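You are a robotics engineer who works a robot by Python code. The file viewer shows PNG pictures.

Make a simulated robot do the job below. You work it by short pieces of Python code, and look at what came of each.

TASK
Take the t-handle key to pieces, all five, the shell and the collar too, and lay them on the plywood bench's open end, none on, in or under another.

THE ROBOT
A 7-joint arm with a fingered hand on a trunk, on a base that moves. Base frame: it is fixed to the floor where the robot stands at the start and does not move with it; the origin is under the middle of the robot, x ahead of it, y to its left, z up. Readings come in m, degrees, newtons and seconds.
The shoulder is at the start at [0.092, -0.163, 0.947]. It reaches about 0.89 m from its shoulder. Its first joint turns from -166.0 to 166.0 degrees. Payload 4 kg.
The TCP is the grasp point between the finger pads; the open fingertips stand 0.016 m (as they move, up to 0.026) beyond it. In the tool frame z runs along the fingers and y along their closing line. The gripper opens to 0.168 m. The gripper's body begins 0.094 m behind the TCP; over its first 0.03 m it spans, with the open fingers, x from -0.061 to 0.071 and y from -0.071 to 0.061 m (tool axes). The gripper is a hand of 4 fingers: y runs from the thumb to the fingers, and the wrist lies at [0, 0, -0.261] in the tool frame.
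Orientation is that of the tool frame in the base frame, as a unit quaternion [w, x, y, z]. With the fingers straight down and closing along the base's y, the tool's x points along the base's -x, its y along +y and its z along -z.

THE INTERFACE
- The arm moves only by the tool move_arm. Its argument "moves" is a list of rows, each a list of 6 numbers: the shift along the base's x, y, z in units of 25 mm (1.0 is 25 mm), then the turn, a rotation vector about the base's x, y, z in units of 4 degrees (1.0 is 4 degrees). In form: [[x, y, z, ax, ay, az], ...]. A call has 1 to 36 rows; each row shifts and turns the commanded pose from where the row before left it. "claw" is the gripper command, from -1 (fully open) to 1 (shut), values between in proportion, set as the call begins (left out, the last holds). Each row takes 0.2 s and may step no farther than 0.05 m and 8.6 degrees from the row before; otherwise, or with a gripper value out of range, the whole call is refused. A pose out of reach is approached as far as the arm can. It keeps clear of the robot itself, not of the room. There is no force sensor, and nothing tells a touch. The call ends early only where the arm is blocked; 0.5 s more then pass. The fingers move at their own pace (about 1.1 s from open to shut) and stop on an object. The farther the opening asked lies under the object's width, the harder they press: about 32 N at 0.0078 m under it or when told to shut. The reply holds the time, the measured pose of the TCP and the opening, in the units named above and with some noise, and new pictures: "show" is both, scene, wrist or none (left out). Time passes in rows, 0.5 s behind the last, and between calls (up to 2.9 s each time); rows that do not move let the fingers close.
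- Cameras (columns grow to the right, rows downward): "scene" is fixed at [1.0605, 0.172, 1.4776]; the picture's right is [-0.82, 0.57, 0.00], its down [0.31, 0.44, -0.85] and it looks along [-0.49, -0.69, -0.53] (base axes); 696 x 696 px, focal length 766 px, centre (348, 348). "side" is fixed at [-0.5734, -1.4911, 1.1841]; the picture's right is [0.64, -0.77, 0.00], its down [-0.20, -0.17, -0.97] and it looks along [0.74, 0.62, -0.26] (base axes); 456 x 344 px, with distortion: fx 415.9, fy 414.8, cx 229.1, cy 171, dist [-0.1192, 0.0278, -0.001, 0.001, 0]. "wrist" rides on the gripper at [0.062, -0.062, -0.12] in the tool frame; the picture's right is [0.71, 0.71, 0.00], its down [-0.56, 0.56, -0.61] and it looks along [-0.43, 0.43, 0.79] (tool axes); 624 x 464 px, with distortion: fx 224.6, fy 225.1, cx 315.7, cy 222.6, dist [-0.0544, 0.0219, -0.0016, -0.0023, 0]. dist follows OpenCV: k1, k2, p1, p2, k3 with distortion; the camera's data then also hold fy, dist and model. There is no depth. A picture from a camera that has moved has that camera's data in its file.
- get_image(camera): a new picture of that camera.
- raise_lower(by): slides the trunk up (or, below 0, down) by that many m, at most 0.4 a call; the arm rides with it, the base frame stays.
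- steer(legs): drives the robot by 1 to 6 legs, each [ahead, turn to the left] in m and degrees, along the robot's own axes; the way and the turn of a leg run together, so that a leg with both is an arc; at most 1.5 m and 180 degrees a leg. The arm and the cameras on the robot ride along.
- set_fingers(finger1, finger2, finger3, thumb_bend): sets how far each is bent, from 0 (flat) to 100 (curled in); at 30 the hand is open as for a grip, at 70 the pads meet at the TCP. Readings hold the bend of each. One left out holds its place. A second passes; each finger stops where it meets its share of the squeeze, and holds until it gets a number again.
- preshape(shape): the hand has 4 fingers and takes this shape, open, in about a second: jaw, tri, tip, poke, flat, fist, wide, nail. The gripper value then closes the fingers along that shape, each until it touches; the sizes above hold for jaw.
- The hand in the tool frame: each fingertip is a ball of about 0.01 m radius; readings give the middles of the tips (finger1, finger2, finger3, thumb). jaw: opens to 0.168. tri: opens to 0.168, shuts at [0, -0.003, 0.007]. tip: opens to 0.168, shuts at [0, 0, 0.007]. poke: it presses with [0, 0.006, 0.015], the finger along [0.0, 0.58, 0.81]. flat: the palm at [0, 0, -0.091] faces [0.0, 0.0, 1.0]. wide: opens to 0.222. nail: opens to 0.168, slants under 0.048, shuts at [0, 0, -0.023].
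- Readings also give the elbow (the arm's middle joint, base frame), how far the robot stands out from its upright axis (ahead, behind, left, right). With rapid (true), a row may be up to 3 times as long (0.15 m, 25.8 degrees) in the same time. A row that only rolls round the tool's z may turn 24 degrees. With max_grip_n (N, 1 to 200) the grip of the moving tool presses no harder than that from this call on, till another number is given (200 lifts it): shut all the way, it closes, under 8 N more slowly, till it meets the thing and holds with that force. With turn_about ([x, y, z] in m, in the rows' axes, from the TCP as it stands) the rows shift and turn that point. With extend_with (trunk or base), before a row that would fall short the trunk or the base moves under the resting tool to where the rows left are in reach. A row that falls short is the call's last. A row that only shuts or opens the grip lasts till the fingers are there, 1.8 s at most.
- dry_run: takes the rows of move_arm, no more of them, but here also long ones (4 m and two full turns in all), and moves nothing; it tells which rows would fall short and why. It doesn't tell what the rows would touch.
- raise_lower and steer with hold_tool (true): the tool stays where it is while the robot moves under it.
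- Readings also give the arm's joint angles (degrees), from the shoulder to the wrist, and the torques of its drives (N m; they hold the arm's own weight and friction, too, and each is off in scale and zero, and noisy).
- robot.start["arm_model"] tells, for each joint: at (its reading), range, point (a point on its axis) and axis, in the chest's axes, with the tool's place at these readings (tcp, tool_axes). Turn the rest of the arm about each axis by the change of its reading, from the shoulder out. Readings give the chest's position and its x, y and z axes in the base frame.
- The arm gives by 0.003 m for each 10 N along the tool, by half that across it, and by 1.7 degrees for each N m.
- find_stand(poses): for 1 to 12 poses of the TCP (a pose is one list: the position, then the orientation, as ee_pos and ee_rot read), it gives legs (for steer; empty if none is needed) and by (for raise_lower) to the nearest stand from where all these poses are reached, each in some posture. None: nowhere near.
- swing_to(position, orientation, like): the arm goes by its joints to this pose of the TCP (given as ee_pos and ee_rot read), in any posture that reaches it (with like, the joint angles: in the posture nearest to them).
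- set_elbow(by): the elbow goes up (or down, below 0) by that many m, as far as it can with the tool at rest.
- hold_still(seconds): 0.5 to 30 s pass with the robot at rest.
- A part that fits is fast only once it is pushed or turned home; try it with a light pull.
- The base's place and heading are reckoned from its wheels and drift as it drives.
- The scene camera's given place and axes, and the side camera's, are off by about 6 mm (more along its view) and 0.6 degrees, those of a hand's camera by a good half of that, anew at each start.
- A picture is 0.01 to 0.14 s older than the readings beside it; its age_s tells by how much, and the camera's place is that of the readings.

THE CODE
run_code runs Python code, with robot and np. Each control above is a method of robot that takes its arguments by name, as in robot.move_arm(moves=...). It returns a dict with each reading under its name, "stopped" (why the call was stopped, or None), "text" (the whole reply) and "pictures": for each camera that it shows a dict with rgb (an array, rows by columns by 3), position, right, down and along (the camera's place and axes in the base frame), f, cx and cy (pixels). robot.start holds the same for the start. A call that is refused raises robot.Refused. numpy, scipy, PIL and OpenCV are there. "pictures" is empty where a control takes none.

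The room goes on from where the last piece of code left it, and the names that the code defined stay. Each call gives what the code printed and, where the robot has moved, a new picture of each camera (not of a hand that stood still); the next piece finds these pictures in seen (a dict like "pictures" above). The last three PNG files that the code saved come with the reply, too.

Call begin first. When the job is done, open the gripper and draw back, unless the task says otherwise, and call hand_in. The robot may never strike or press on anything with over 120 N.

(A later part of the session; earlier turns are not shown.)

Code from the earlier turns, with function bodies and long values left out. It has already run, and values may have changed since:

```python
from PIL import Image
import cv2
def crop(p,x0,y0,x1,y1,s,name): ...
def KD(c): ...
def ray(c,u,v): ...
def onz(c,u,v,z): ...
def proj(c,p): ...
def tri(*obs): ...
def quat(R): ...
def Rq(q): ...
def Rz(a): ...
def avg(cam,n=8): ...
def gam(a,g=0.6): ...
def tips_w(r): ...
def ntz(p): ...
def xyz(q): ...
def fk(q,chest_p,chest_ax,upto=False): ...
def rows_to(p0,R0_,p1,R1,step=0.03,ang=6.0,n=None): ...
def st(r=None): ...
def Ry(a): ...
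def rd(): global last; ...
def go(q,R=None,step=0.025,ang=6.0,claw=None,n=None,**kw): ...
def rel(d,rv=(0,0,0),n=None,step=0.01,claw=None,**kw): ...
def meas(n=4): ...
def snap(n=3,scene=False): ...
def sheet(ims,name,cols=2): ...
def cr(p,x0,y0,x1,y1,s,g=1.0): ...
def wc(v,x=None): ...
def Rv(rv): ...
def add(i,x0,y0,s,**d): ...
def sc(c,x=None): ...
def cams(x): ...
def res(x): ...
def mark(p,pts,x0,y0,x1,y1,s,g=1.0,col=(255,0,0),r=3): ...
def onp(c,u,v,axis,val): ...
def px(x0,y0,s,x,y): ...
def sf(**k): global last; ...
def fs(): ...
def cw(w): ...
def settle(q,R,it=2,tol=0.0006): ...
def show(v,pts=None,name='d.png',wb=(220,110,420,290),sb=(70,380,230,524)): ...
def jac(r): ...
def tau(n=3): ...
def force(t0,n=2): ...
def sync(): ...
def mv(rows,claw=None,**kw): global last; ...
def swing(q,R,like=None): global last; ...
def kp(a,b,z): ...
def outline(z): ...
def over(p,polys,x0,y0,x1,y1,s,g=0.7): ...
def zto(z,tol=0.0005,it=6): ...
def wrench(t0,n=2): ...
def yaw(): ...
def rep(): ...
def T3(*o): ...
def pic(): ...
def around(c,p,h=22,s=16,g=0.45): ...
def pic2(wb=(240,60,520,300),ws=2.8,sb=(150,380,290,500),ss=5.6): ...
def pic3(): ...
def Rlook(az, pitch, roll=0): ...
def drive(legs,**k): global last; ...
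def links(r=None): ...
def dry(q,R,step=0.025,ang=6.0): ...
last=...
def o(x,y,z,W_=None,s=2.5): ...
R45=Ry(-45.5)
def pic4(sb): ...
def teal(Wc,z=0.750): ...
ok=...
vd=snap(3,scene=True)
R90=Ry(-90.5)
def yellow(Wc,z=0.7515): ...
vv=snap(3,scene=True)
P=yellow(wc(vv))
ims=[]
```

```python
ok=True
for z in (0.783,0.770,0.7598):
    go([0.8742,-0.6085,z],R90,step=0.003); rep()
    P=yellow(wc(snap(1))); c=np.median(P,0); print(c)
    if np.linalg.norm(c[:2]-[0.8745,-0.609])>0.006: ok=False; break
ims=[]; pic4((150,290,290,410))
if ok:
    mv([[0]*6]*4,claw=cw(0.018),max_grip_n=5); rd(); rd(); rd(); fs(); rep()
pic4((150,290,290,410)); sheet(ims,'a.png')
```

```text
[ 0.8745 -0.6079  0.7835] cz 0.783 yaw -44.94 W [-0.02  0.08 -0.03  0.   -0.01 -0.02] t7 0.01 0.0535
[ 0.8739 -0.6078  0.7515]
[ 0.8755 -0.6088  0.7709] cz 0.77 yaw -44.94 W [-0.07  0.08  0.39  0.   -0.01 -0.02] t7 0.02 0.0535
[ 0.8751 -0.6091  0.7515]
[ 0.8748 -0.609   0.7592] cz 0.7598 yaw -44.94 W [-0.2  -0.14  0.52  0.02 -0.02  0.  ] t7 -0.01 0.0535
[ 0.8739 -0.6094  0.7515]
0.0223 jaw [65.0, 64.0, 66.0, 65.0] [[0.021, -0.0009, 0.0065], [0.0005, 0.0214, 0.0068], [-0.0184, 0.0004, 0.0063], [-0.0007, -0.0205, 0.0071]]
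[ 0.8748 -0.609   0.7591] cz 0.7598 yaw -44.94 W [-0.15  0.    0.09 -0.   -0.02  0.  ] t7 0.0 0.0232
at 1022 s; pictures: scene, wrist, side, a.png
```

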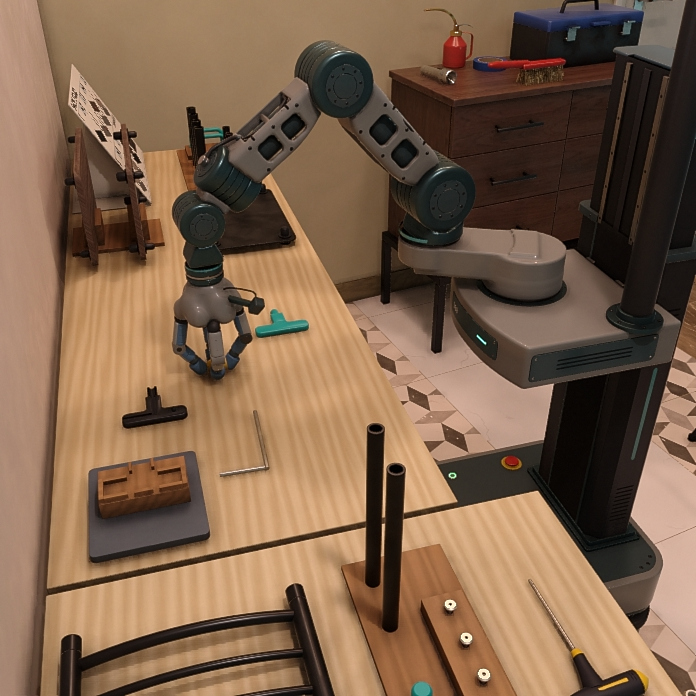

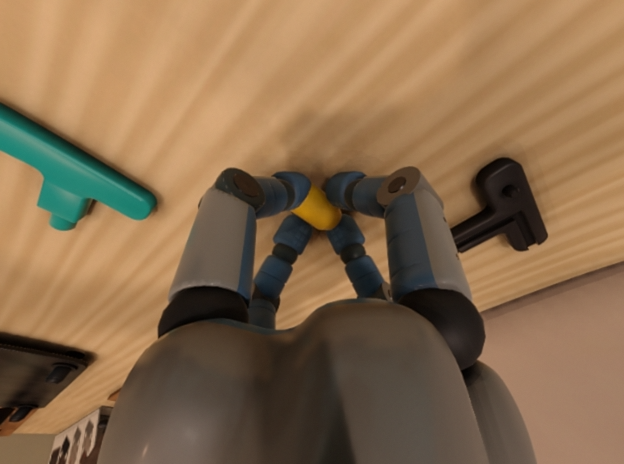

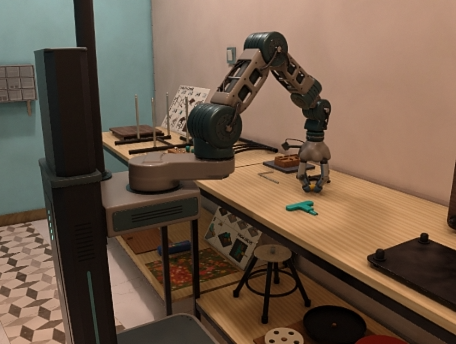

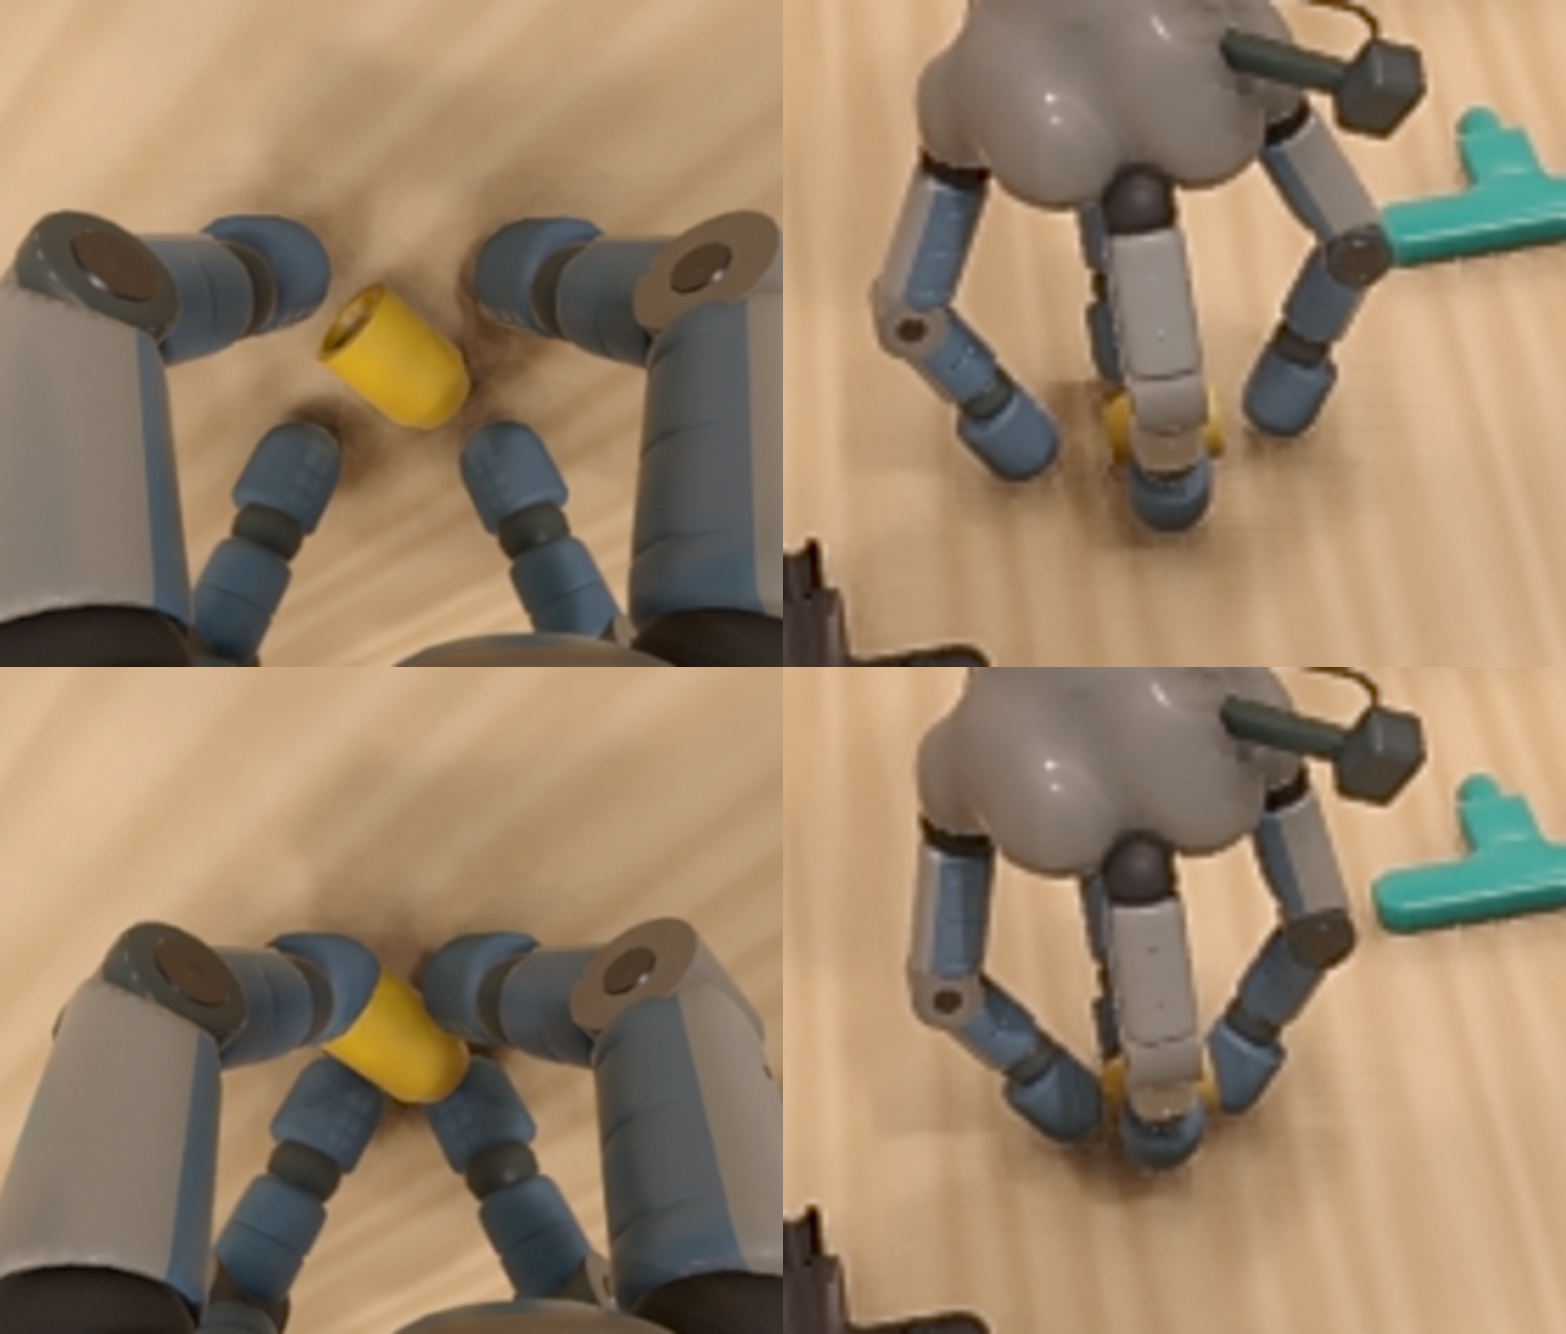

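```python
rel([0,0,0.003],n=3); rep()
go([0.872,-0.73,0.7628],R90,step=0.006)
go([0.85,-0.765,0.7628],R90,step=0.004); t0=tau(); rep(); fs()
for i in range(5):
    rel([0,0,-0.001],n=1); Wr=rep()
    if Wr[2]<-0.7 or last['ee_pos'][2]<0.7591: break
ims=[]; pic4((150,250,290,370))
for wd in (0.028,0.036,0.05):
    mv([[0]*6]*2,claw=cw(wd)); rd()
fs(); P=yellow(wc(snap(1))); print(np.median(P,0)); rd(); rd(); P=yellow(wc(snap(1))); print(np.median(P,0))
pic4((150,250,290,370)); sheet(ims,'a.png')
```

```text
[ 0.8747 -0.6094  0.7626] cz 0.7628 yaw -44.94 W [-0.08  0.04  0.   -0.01 -0.01 -0.01] t7 0.0 0.0226
[ 0.8512 -0.7651  0.764 ] cz 0.7628 yaw -44.94 W [-0.01 -0.04  0.11  0.    0.   -0.02] t7 0.0 0.0232
0.0232 jaw [65.0, 64.0, 66.0, 65.0] [[0.0196, -0.0002, 0.0059], [-0.0002, 0.0212, 0.0069], [-0.0193, -0.0006, 0.005], [-0.0005, -0.0199, 0.0054]]
[ 0.8512 -0.7651  0.764 ] cz 0.7618 yaw -44.94 W [ 0.07  0.04  0.   -0.01  0.01 -0.01] t7 0.0 0.023
[ 0.8525 -0.7653  0.7624] cz 0.7608 yaw -44.94 W [ 0.05 -0.01 -0.02  0.    0.   -0.01] t7 0.0 0.0229
[ 0.8525 -0.7653  0.7624] cz 0.7598 yaw -44.94 W [-0.05  0.09  0.13 -0.01  0.   -0.02] t7 0.0 0.0237
[ 0.8524 -0.7636  0.7609] cz 0.7588 yaw -44.94 W [-0.07  0.03  0.33  0.01 -0.   -0.02] t7 0.01 0.0235
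[ 0.8514 -0.7638  0.7597] cz 0.7578 yaw -44.94 W [-0.06  0.12  0.04 -0.    0.   -0.03] t7 0.01 0.0234
0.0505 jaw [58.0, 58.0, 58.0, 58.0] [[0.0351, 0.0, 0.0064], [-0.0006, 0.0345, 0.0069], [-0.0347, 0.0003, 0.0062], [0.0004, -0.034, 0.007]]
[ 0.8504 -0.7668  0.7515]
[ 0.8506 -0.7669  0.7515]
at 1051 s; pictures: scene, wrist, side, a.png
```

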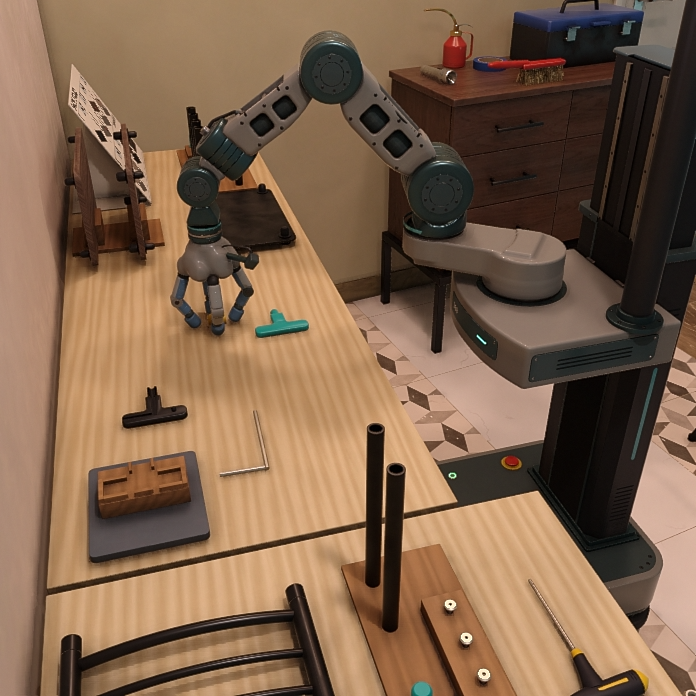

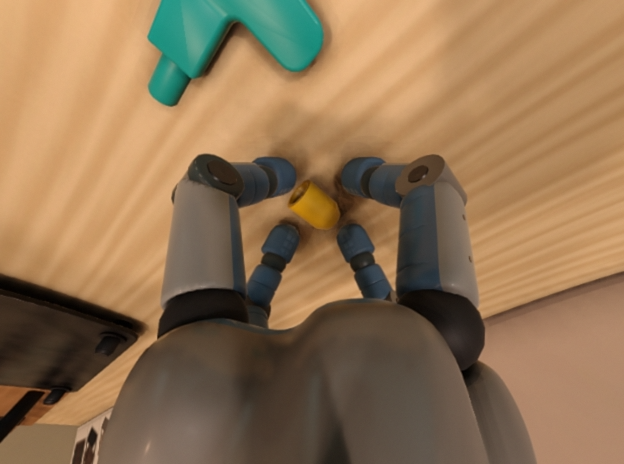

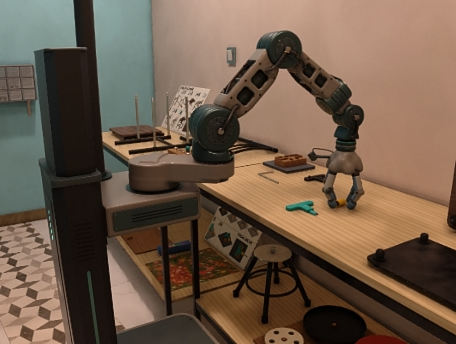

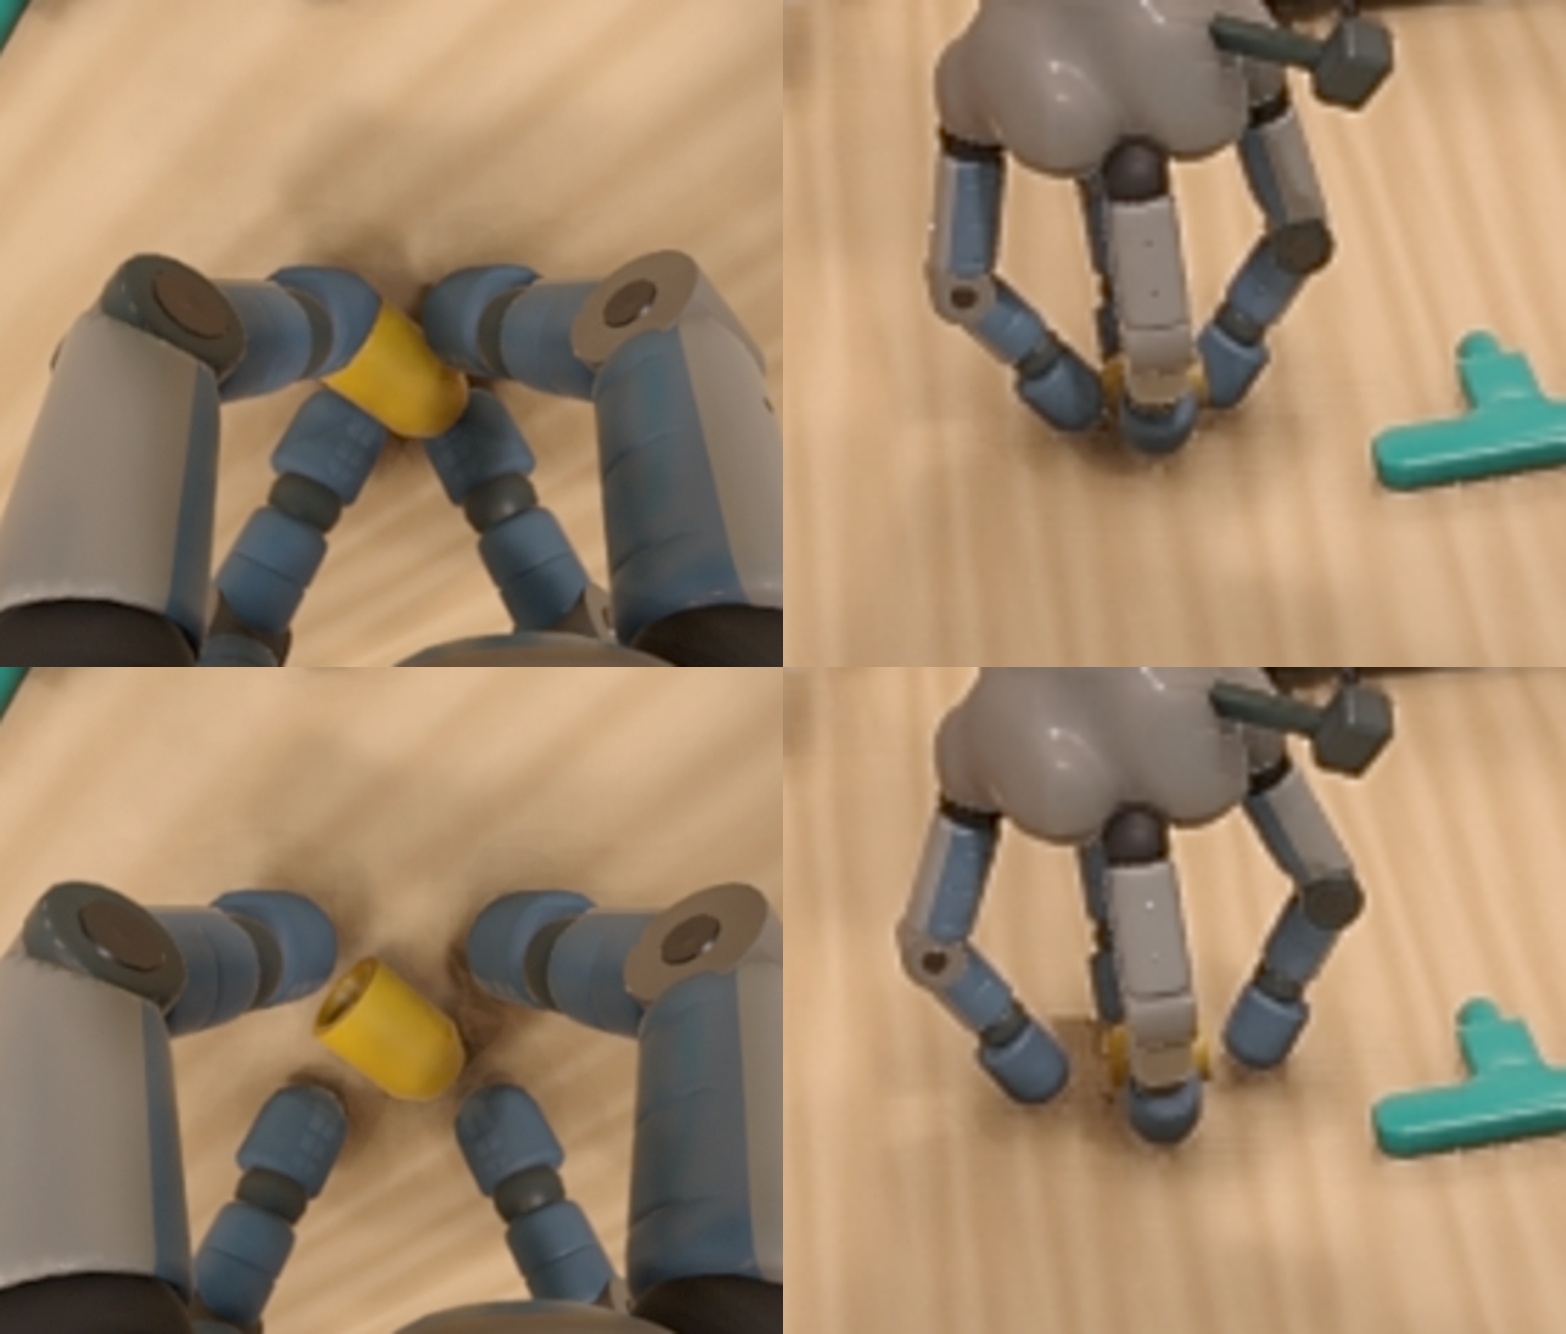

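```python
rel([0,0,0.03],step=0.004)
go([0.90,-0.66,0.83],Ry(-70))
go([0.98,-0.505,0.83],R45,claw=cw(0.072))
go([0.98,-0.505,0.795],R45,step=0.008); rd(); t0=tau()
def black(Wc,z=0.753,box=(255,100,380,250)):
    a=Wc['rgb'].astype(int); x0,y0,x1,y1=box
    m=(a.sum(2)<230)&(a[...,0]>=a[...,2]-3)&(a[...,0]-a[...,2]<22); M=np.zeros_like(m); M[y0:y1,x0:x1]=True; m=(m&M).astype(np.uint8)
    m=cv2.morphologyEx(m,cv2.MORPH_OPEN,np.ones((3,3),np.uint8))
    k,lab,stt,_=cv2.connectedComponentsWithStats(m); i=1+np.argmax(stt[1:,4])
    ys,xs=np.nonzero(lab==i); return np.array([onp(Wc,x,y,2,z) for x,y in zip(xs[::2],ys[::2])])
vv=snap(3,scene=True); P=black(wc(vv)); print(ntz(vv['tcp']),len(P),np.percentile(P[:,0],[0.3,99.7]),np.percentile(P[:,1],[0.3,99.7]))
ims=[]; pic4((85,335,225,455)); sheet(ims,'a.png')
```

```text
[ 0.9816 -0.5038  0.7953] 2043 [0.9393 1.0354] [-0.5579 -0.4901]
at 1062 s; pictures: scene, wrist, side, a.png
```

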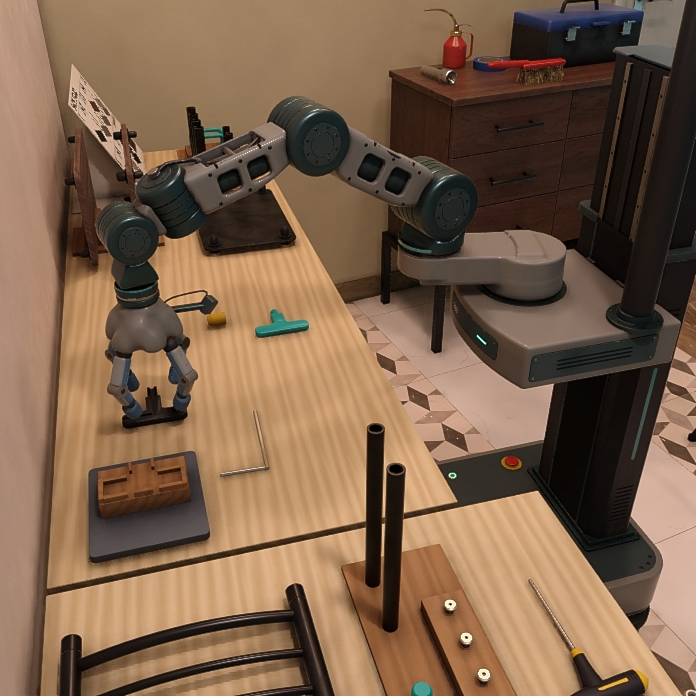

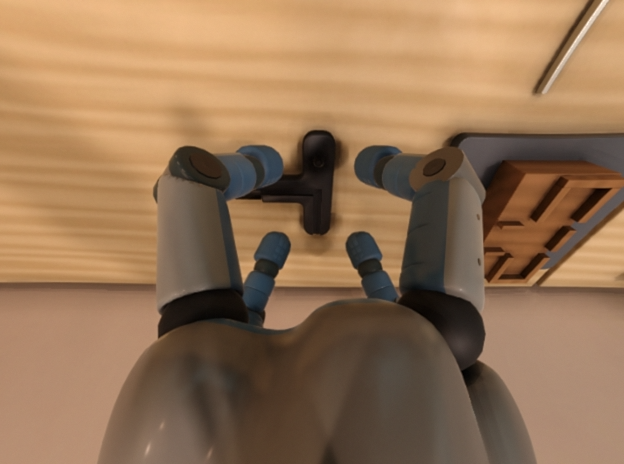

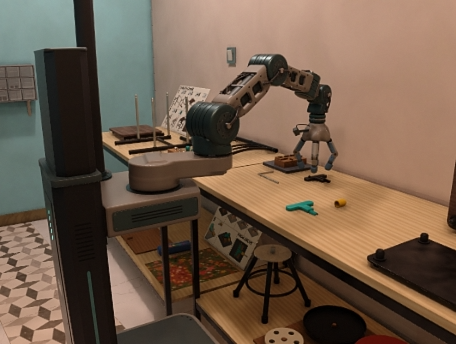

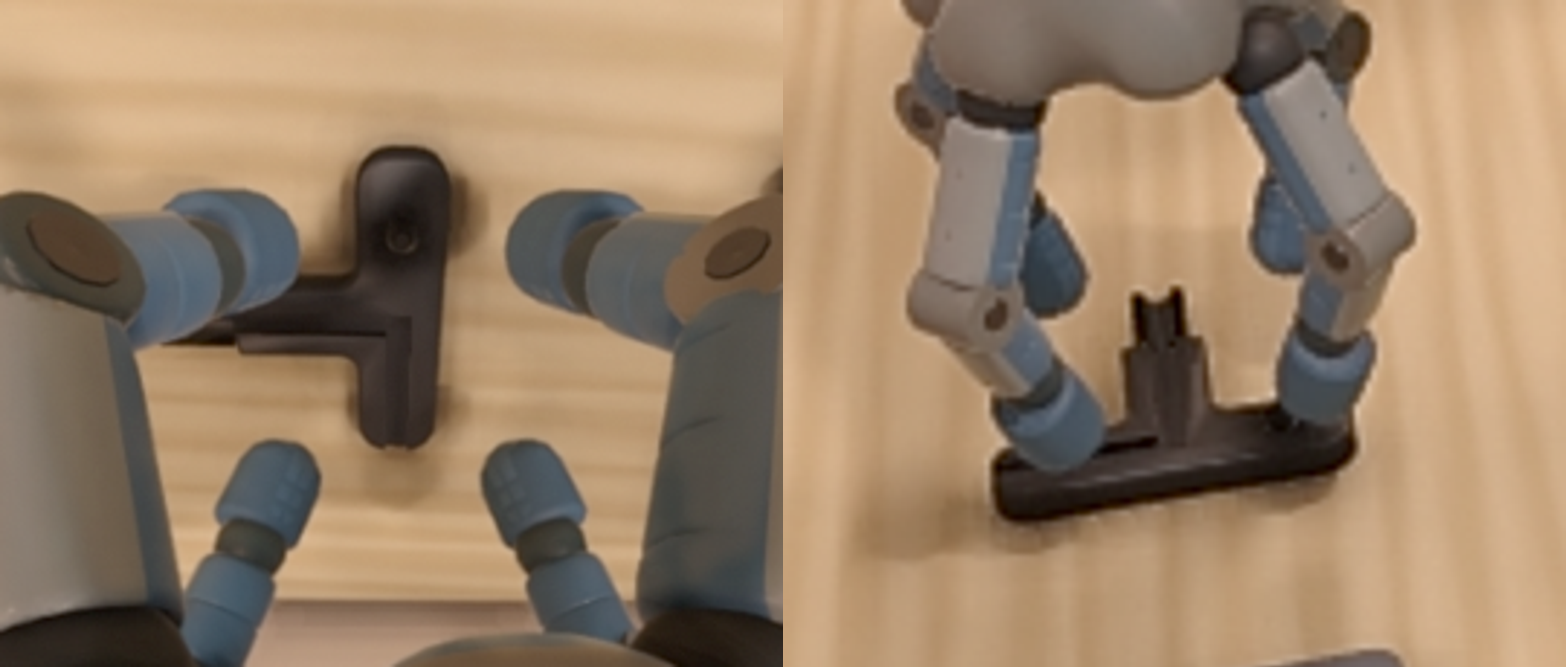

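```python
ok=True
for z in (0.778,0.768,0.760):
    go([0.985,-0.5045,z],R45,step=0.003); rep()
    P=black(wc(snap(1))); back=np.percentile(P[:,1],99.7); print(np.percentile(P[:,0],[0.3,99.7]),back)
    if abs(back+0.4901)>0.005: ok=False; break
ims=[]
assert ok
mv([[0]*6]*3,claw=cw(0.053),max_grip_n=6); rd(); rd(); fs(); rep()
pic4((85,335,225,455))
for q in ([0.96,-0.55,0.7595],[0.92,-0.588,0.759],[0.83,-0.588,0.759]):
    go(q,R45,step=0.005); Wr=rep()
    P=black(wc(snap(1))); print(np.percentile(P[:,0],[0.3,99.7]),np.percentile(P[:,1],99.7))
    assert abs(Wr[2])<6
pic4((170,290,310,410)); sheet(ims,'a.png')
```

```text
[ 0.9859 -0.5041  0.7792] cz 0.778 yaw -0.25 W [-0.03 -0.05  0.41  0.   -0.01  0.01] t7 -0.02 0.0718
[0.9385 1.0346] -0.4906482860335362
[ 0.9869 -0.504   0.7678] cz 0.768 yaw -0.25 W [ 0.02 -0.17  0.34 -0.   -0.    0.03] t7 -0.03 0.0718
[0.9389 1.035 ] -0.490172356992223
[ 0.9862 -0.5032  0.762 ] cz 0.76 yaw -0.25 W [ 0.06 -0.15  0.41  0.   -0.    0.  ] t7 0.02 0.0718
[0.9383 1.0309] -0.4891631038272269
0.0517 jaw [57.0, 58.0, 57.0, 58.0] [[0.0361, 0.0004, 0.0067], [0.0001, 0.0358, 0.0064], [-0.0361, -0.0002, 0.0071], [0.0004, -0.0349, 0.0074]]
[ 0.9862 -0.5032  0.762 ] cz 0.76 yaw -0.25 W [ 0.03  0.1   0.33  0.01 -0.   -0.02] t7 0.02 0.0517
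[ 0.9613 -0.5478  0.7605] cz 0.7595 yaw -0.25 W [ 0.09 -0.1  -1.13 -0.01  0.    0.02] t7 -0.01 0.0519
[0.9159 1.0047] -0.5195985570717245
[ 0.9212 -0.587   0.7594] cz 0.759 yaw -0.25 W [ 0.14 -0.04 -2.55 -0.    0.01  0.02] t7 -0.02 0.0519
[0.8755 0.9635] -0.5587423733109551
[ 0.8312 -0.5866  0.7616] cz 0.759 yaw -0.25 W [ 0.36 -0.   -8.69 -0.01  0.04  0.01] t7 -0.01 0.0519
[0.7887 0.8757] -0.556759825989069
Traceback (most recent call last):
  File "code112", line 13, in <module>
    assert abs(Wr[2])<6
           ^^^^^^^^^^^^
AssertionError
at 1094 s; pictures: scene, wrist, side
```

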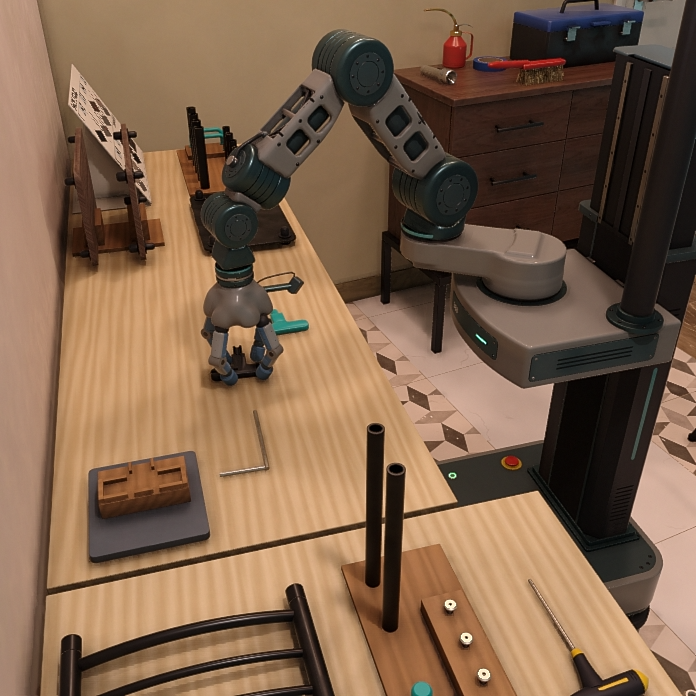

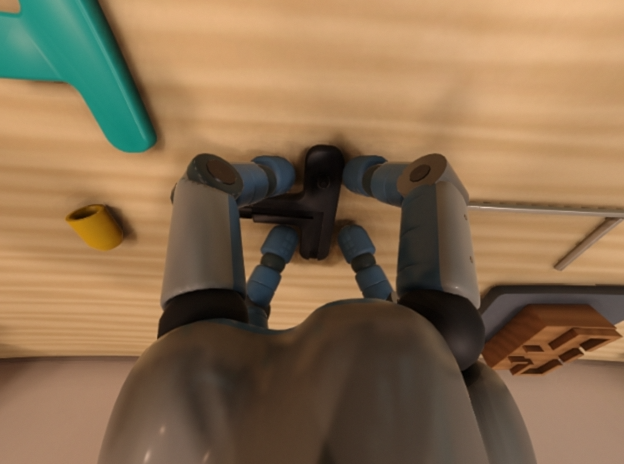

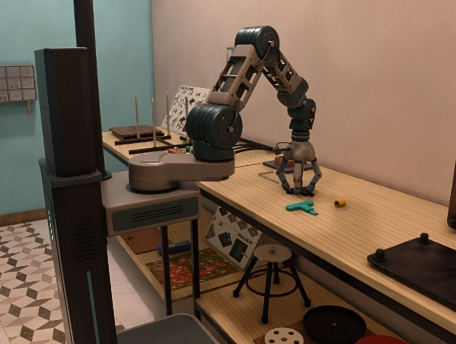

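```python
t0=tau(); rel([0,0,0.002],n=2); Wr=rep(); rel([0,0,-0.002],n=2); rep()
assert abs(Wr[2])<2
for q in ([0.785,-0.588,0.759],[0.735,-0.588,0.759]):
    t0=tau(); go(q,R45,step=0.005); Wr=rep()
    assert np.linalg.norm(Wr[:2])<3
ims=[]; pic4((220,290,360,410))
mv([[0]*6]*2,claw=cw(0.07)); rd()
rel([0,0,0.025],step=0.004); go([0.80,-0.50,0.84],Ry(-70)); go([0.84,-0.41,0.82],R90)
ve=snap(3,scene=True)
Image.fromarray(cr(ve,0,0,624,464,2.5,0.7)).save('b.png'); sheet(ims,'a.png')
```

```text
[ 0.8299 -0.5868  0.7625] cz 0.761 yaw -0.25 W [-0.03  0.1  -0.13 -0.01  0.    0.01] t7 -0.02 0.0519
[ 0.8303 -0.586   0.7611] cz 0.759 yaw -0.25 W [-0.05  0.02 -0.04 -0.   -0.    0.  ] t7 0.0 0.0519
[ 0.786  -0.5864  0.7603] cz 0.759 yaw -0.25 W [-0.01 -0.12 -2.65  0.01  0.02 -0.01] t7 0.02 0.0519
[ 0.7358 -0.5872  0.76  ] cz 0.759 yaw -0.25 W [ 0.17  0.3  -4.48 -0.01  0.02 -0.01] t7 0.01 0.0519
at 1116 s; pictures: scene, wrist, side, b.png, a.png
```

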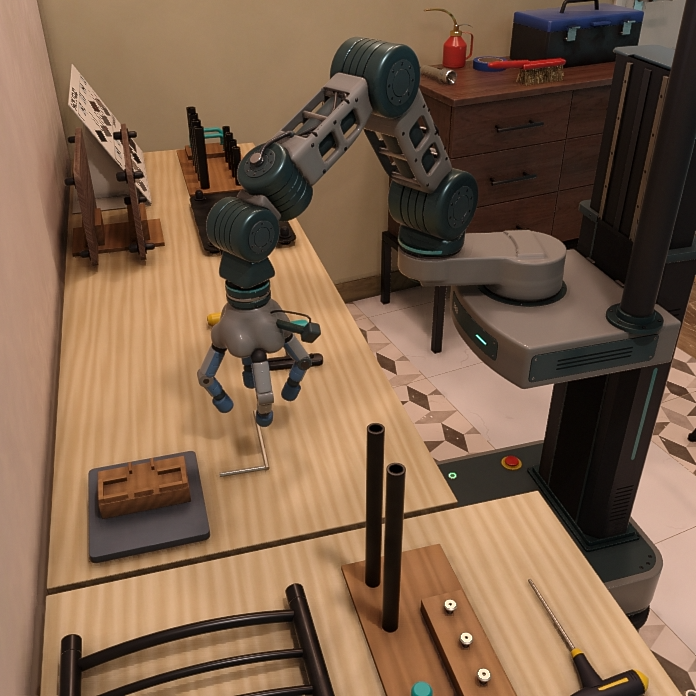

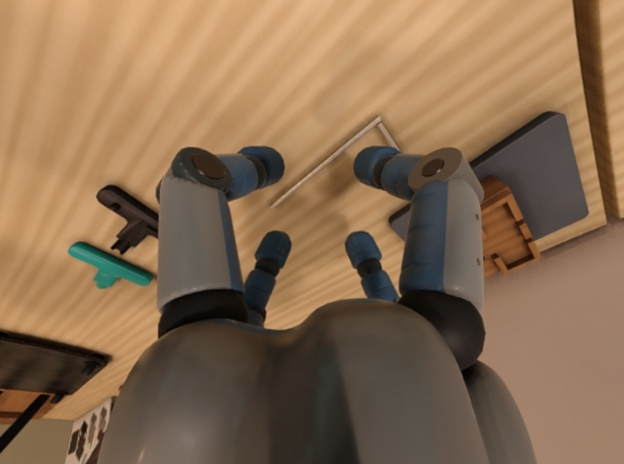

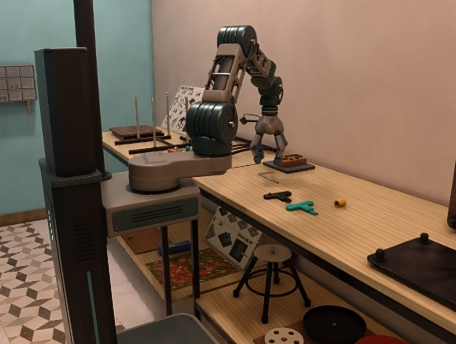

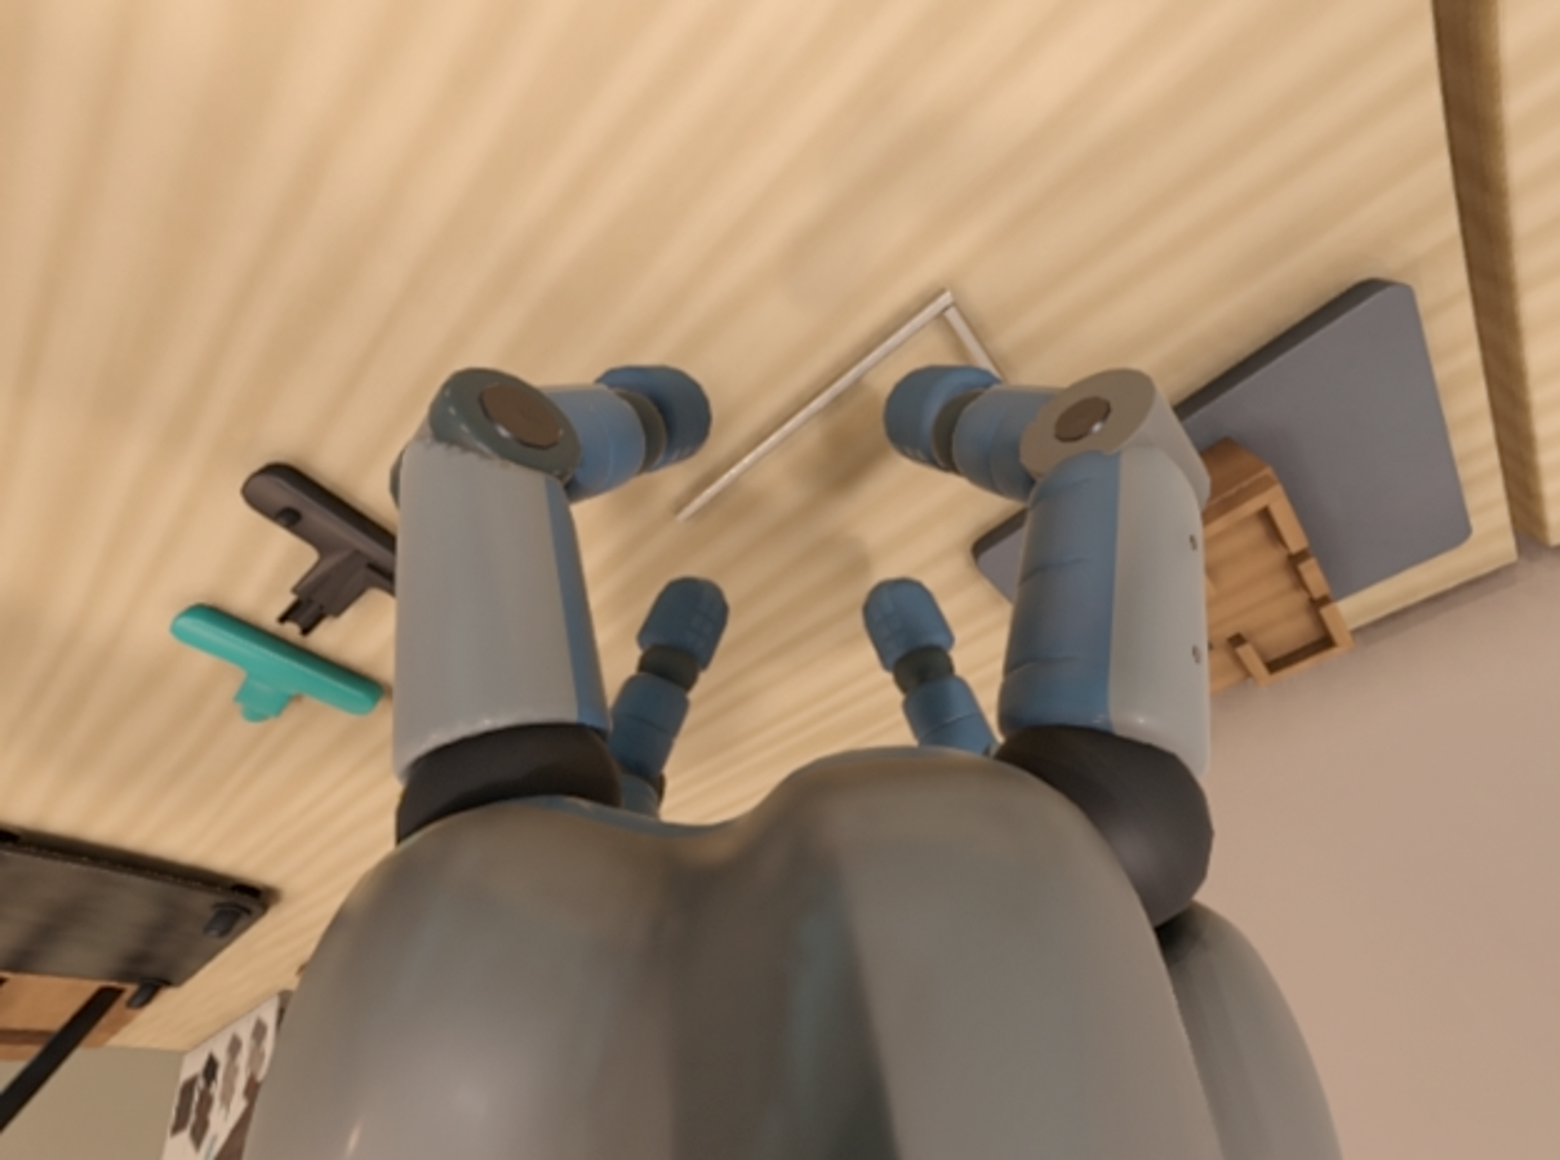

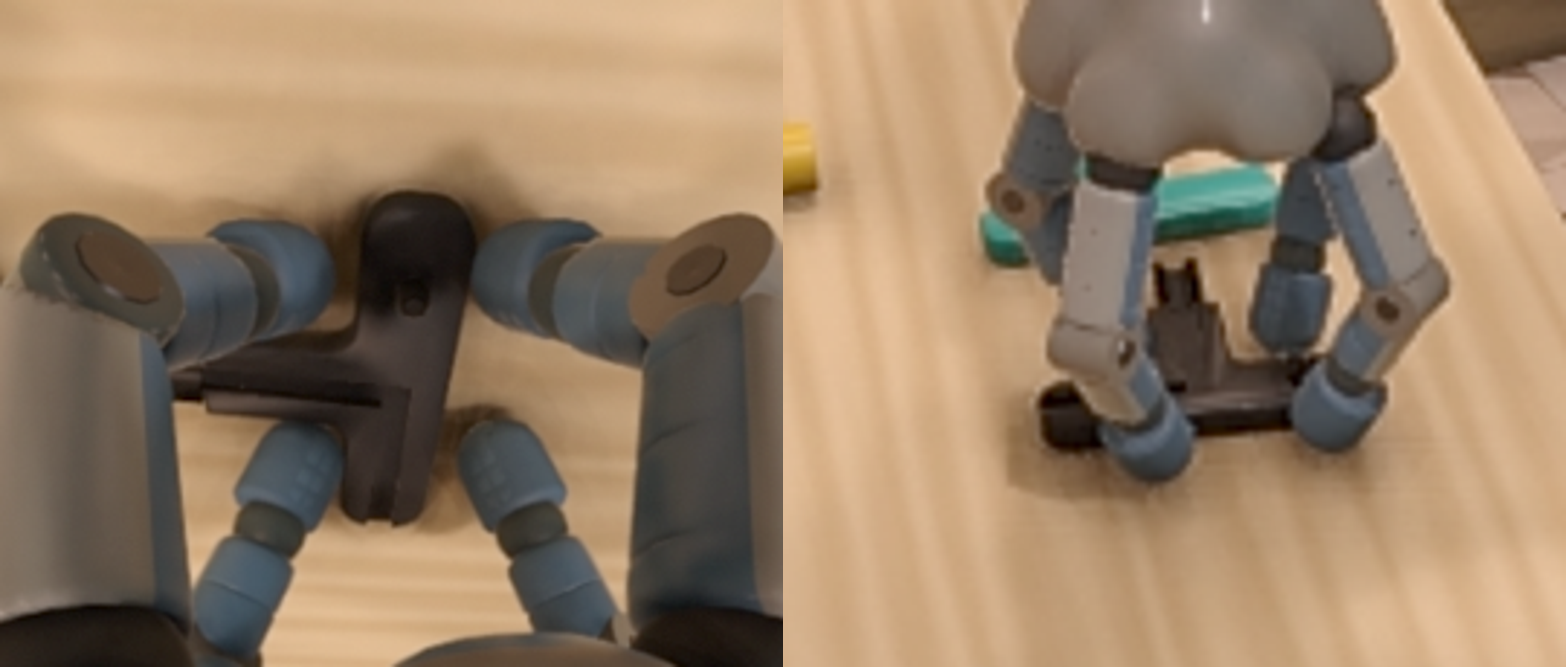

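```python
We=wc(ve); kc=o(948,298,0.744,We); kt=o(682,516,0.744,We); print(kc,kt)
u=(kt-kc)/np.linalg.norm(kt-kc); kq=kc+u*0.064; print(kq,np.degrees(np.arctan2(u[0],-u[1])))
RK=Ry(-90-2.5-6)
mv([[0]*6],max_grip_n=8)
go([kq[0],kq[1],0.82],RK)
for i in range(6):
    sf(finger1=35,finger2=63,thumb_bend=63,finger3=86)
    if last['bend'][2]>=85 and abs(last['bend'][0]-35)<1.5: break
fs()
go([kq[0],kq[1],0.78],RK,step=0.006); t0=tau(); rep()
vv=snap(3,scene=True)
a=mark(wc(vv),[xyz(kc),xyz(kt)],220,60,490,290,2.9,0.7); b=cr(vv['scene'],190,370,330,490,5.6,0.7)
sheet([a[:660,:780],b[:660,:780]],'a.png')
print([ntz(p) for p in vv['tcp']+vv['tips']@vv['R'].T])
```

```text
[ 0.848  -0.3385  0.744 ] [ 0.8382 -0.4745  0.744 ]
[ 0.8434 -0.4023  0.744 ] -4.103805931984058
0.0714 fingers [35.0, 63.0, 86.0, 63.0] [[0.0833, -0.0002, 0.0065], [-0.0001, 0.0233, 0.0069], [0.0152, -0.0003, -0.0221], [0.0001, -0.024, 0.007]]
[ 0.8452 -0.4004  0.7814] cz 0.78 yaw -52.64 W [-0.08  0.23 -0.08 -0.02 -0.01 -0.02] t7 0.01 0.0714
[array([ 0.857 , -0.3179,  0.7751]), array([ 0.8682, -0.4039,  0.7745]), array([ 0.8472, -0.3854,  0.8036]), array([ 0.8214, -0.3968,  0.7745])]
at 1129 s; pictures: scene, wrist, side, a.png
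```

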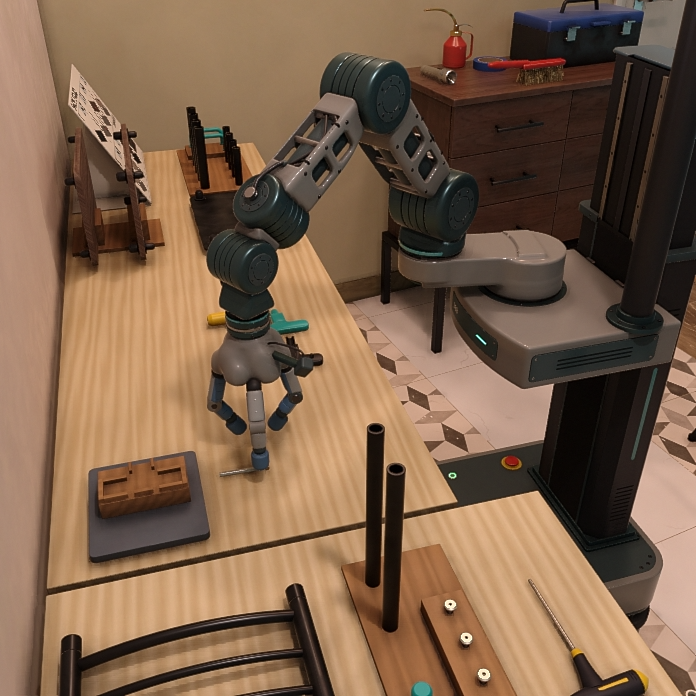

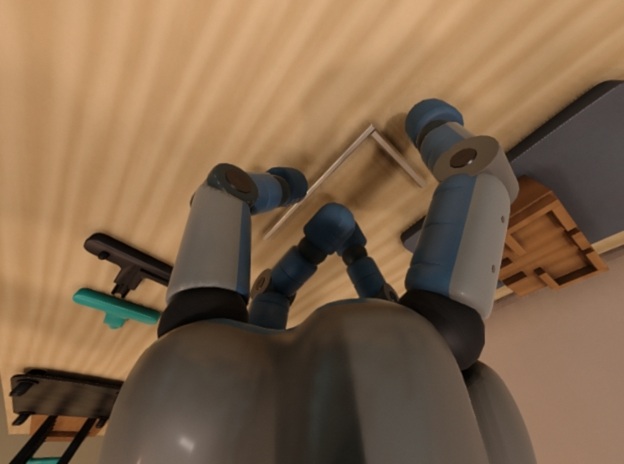

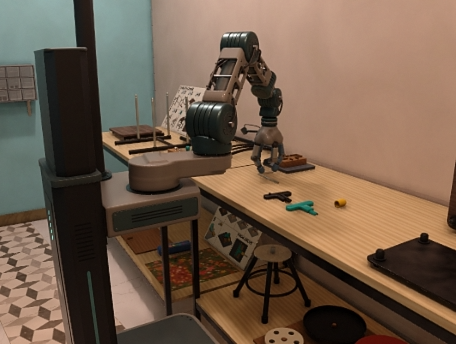

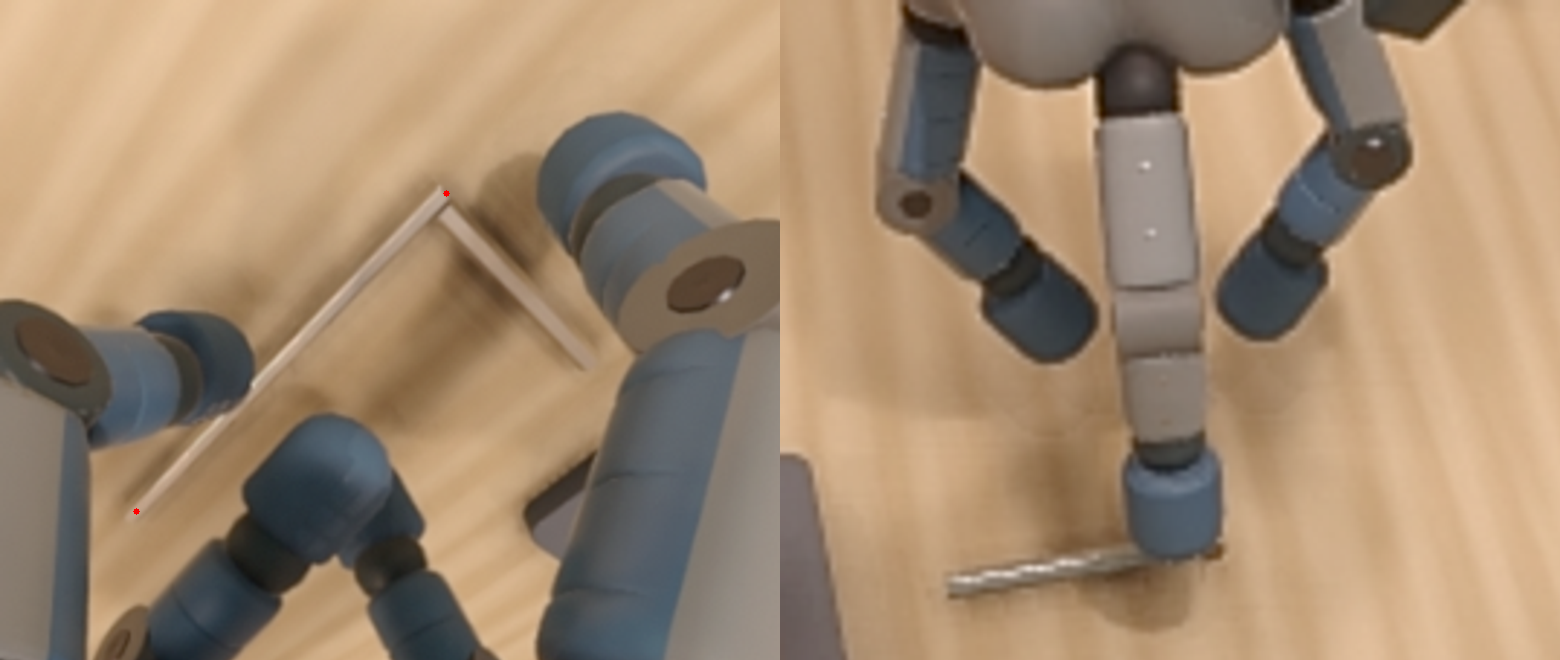

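```python
go([0.8425,-0.4035,0.762],RK,step=0.003); t0=tau(); rep()
for i in range(8):
    rel([0,0,-0.001],n=1); Wr=rep()
    if Wr[2]<-1.0 or last['ee_pos'][2]<0.7575: break
rel([0,0,0.0015],n=1); rep()
sf(finger2=66,thumb_bend=66); sf(finger2=68.7,thumb_bend=68.7); fs()
ims=[]
def pic5(sb): pic2(wb=(220,60,490,290),ws=2.9,sb=sb,ss=5.6)
pic5((190,370,330,490))
rel([-0.002,-0.045,0],step=0.003); rep(); fs()
pic5((190,370,330,490)); sheet(ims,'a.png')
```

```text
[ 0.8439 -0.4011  0.7635] cz 0.762 yaw -52.64 W [ 0.01  0.02 -0.12 -0.    0.   -0.  ] t7 0.0 0.0714
[ 0.8435 -0.4009  0.7618] cz 0.761 yaw -52.64 W [-0.05 -0.09 -0.    0.01  0.   -0.01] t7 0.01 0.0714
[ 0.8435 -0.3996  0.7616] cz 0.76 yaw -52.64 W [-0.14 -0.21  0.07  0.01  0.    0.02] t7 -0.01 0.0714
[ 0.8431 -0.4017  0.7607] cz 0.759 yaw -52.64 W [ 0.    0.05 -0.25 -0.   -0.   -0.01] t7 0.01 0.0714
[ 0.8434 -0.401   0.7614] cz 0.758 yaw -52.64 W [-0.09  0.02  0.01 -0.   -0.   -0.01] t7 0.02 0.0714
[ 0.8439 -0.4023  0.7591] cz 0.757 yaw -52.64 W [-0.13  0.04  0.08  0.01 -0.   -0.01] t7 -0.01 0.0714
[ 0.8431 -0.4017  0.7571] cz 0.756 yaw -52.64 W [-0.57 -0.06 -0.95 -0.    0.01  0.01] t7 -0.03 0.0714
[ 0.8428 -0.4007  0.7587] cz 0.7575 yaw -52.64 W [-0.08  0.02 -0.13  0.   -0.   -0.02] t7 0.01 0.0713
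0.0691 fingers [35.0, 68.0, 86.0, 68.0] [[0.0833, -0.0002, 0.0065], [0.0, 0.0145, 0.0071], [0.0152, -0.0003, -0.0221], [0.0006, -0.0139, 0.0066]]
[ 0.8411 -0.4465  0.76  ] cz 0.7575 yaw -52.64 W [-0.17 -0.24 -1.08 -0.    0.   -0.  ] t7 0.0 0.0698
0.0698 fingers [35.0, 68.0, 86.0, 68.0] [[0.0839, -0.0003, 0.0061], [-0.0001, 0.014, 0.0068], [0.0152, -0.0003, -0.0221], [0.0006, -0.0139, 0.0066]]
at 1151 s; pictures: scene, wrist, side, a.png
```

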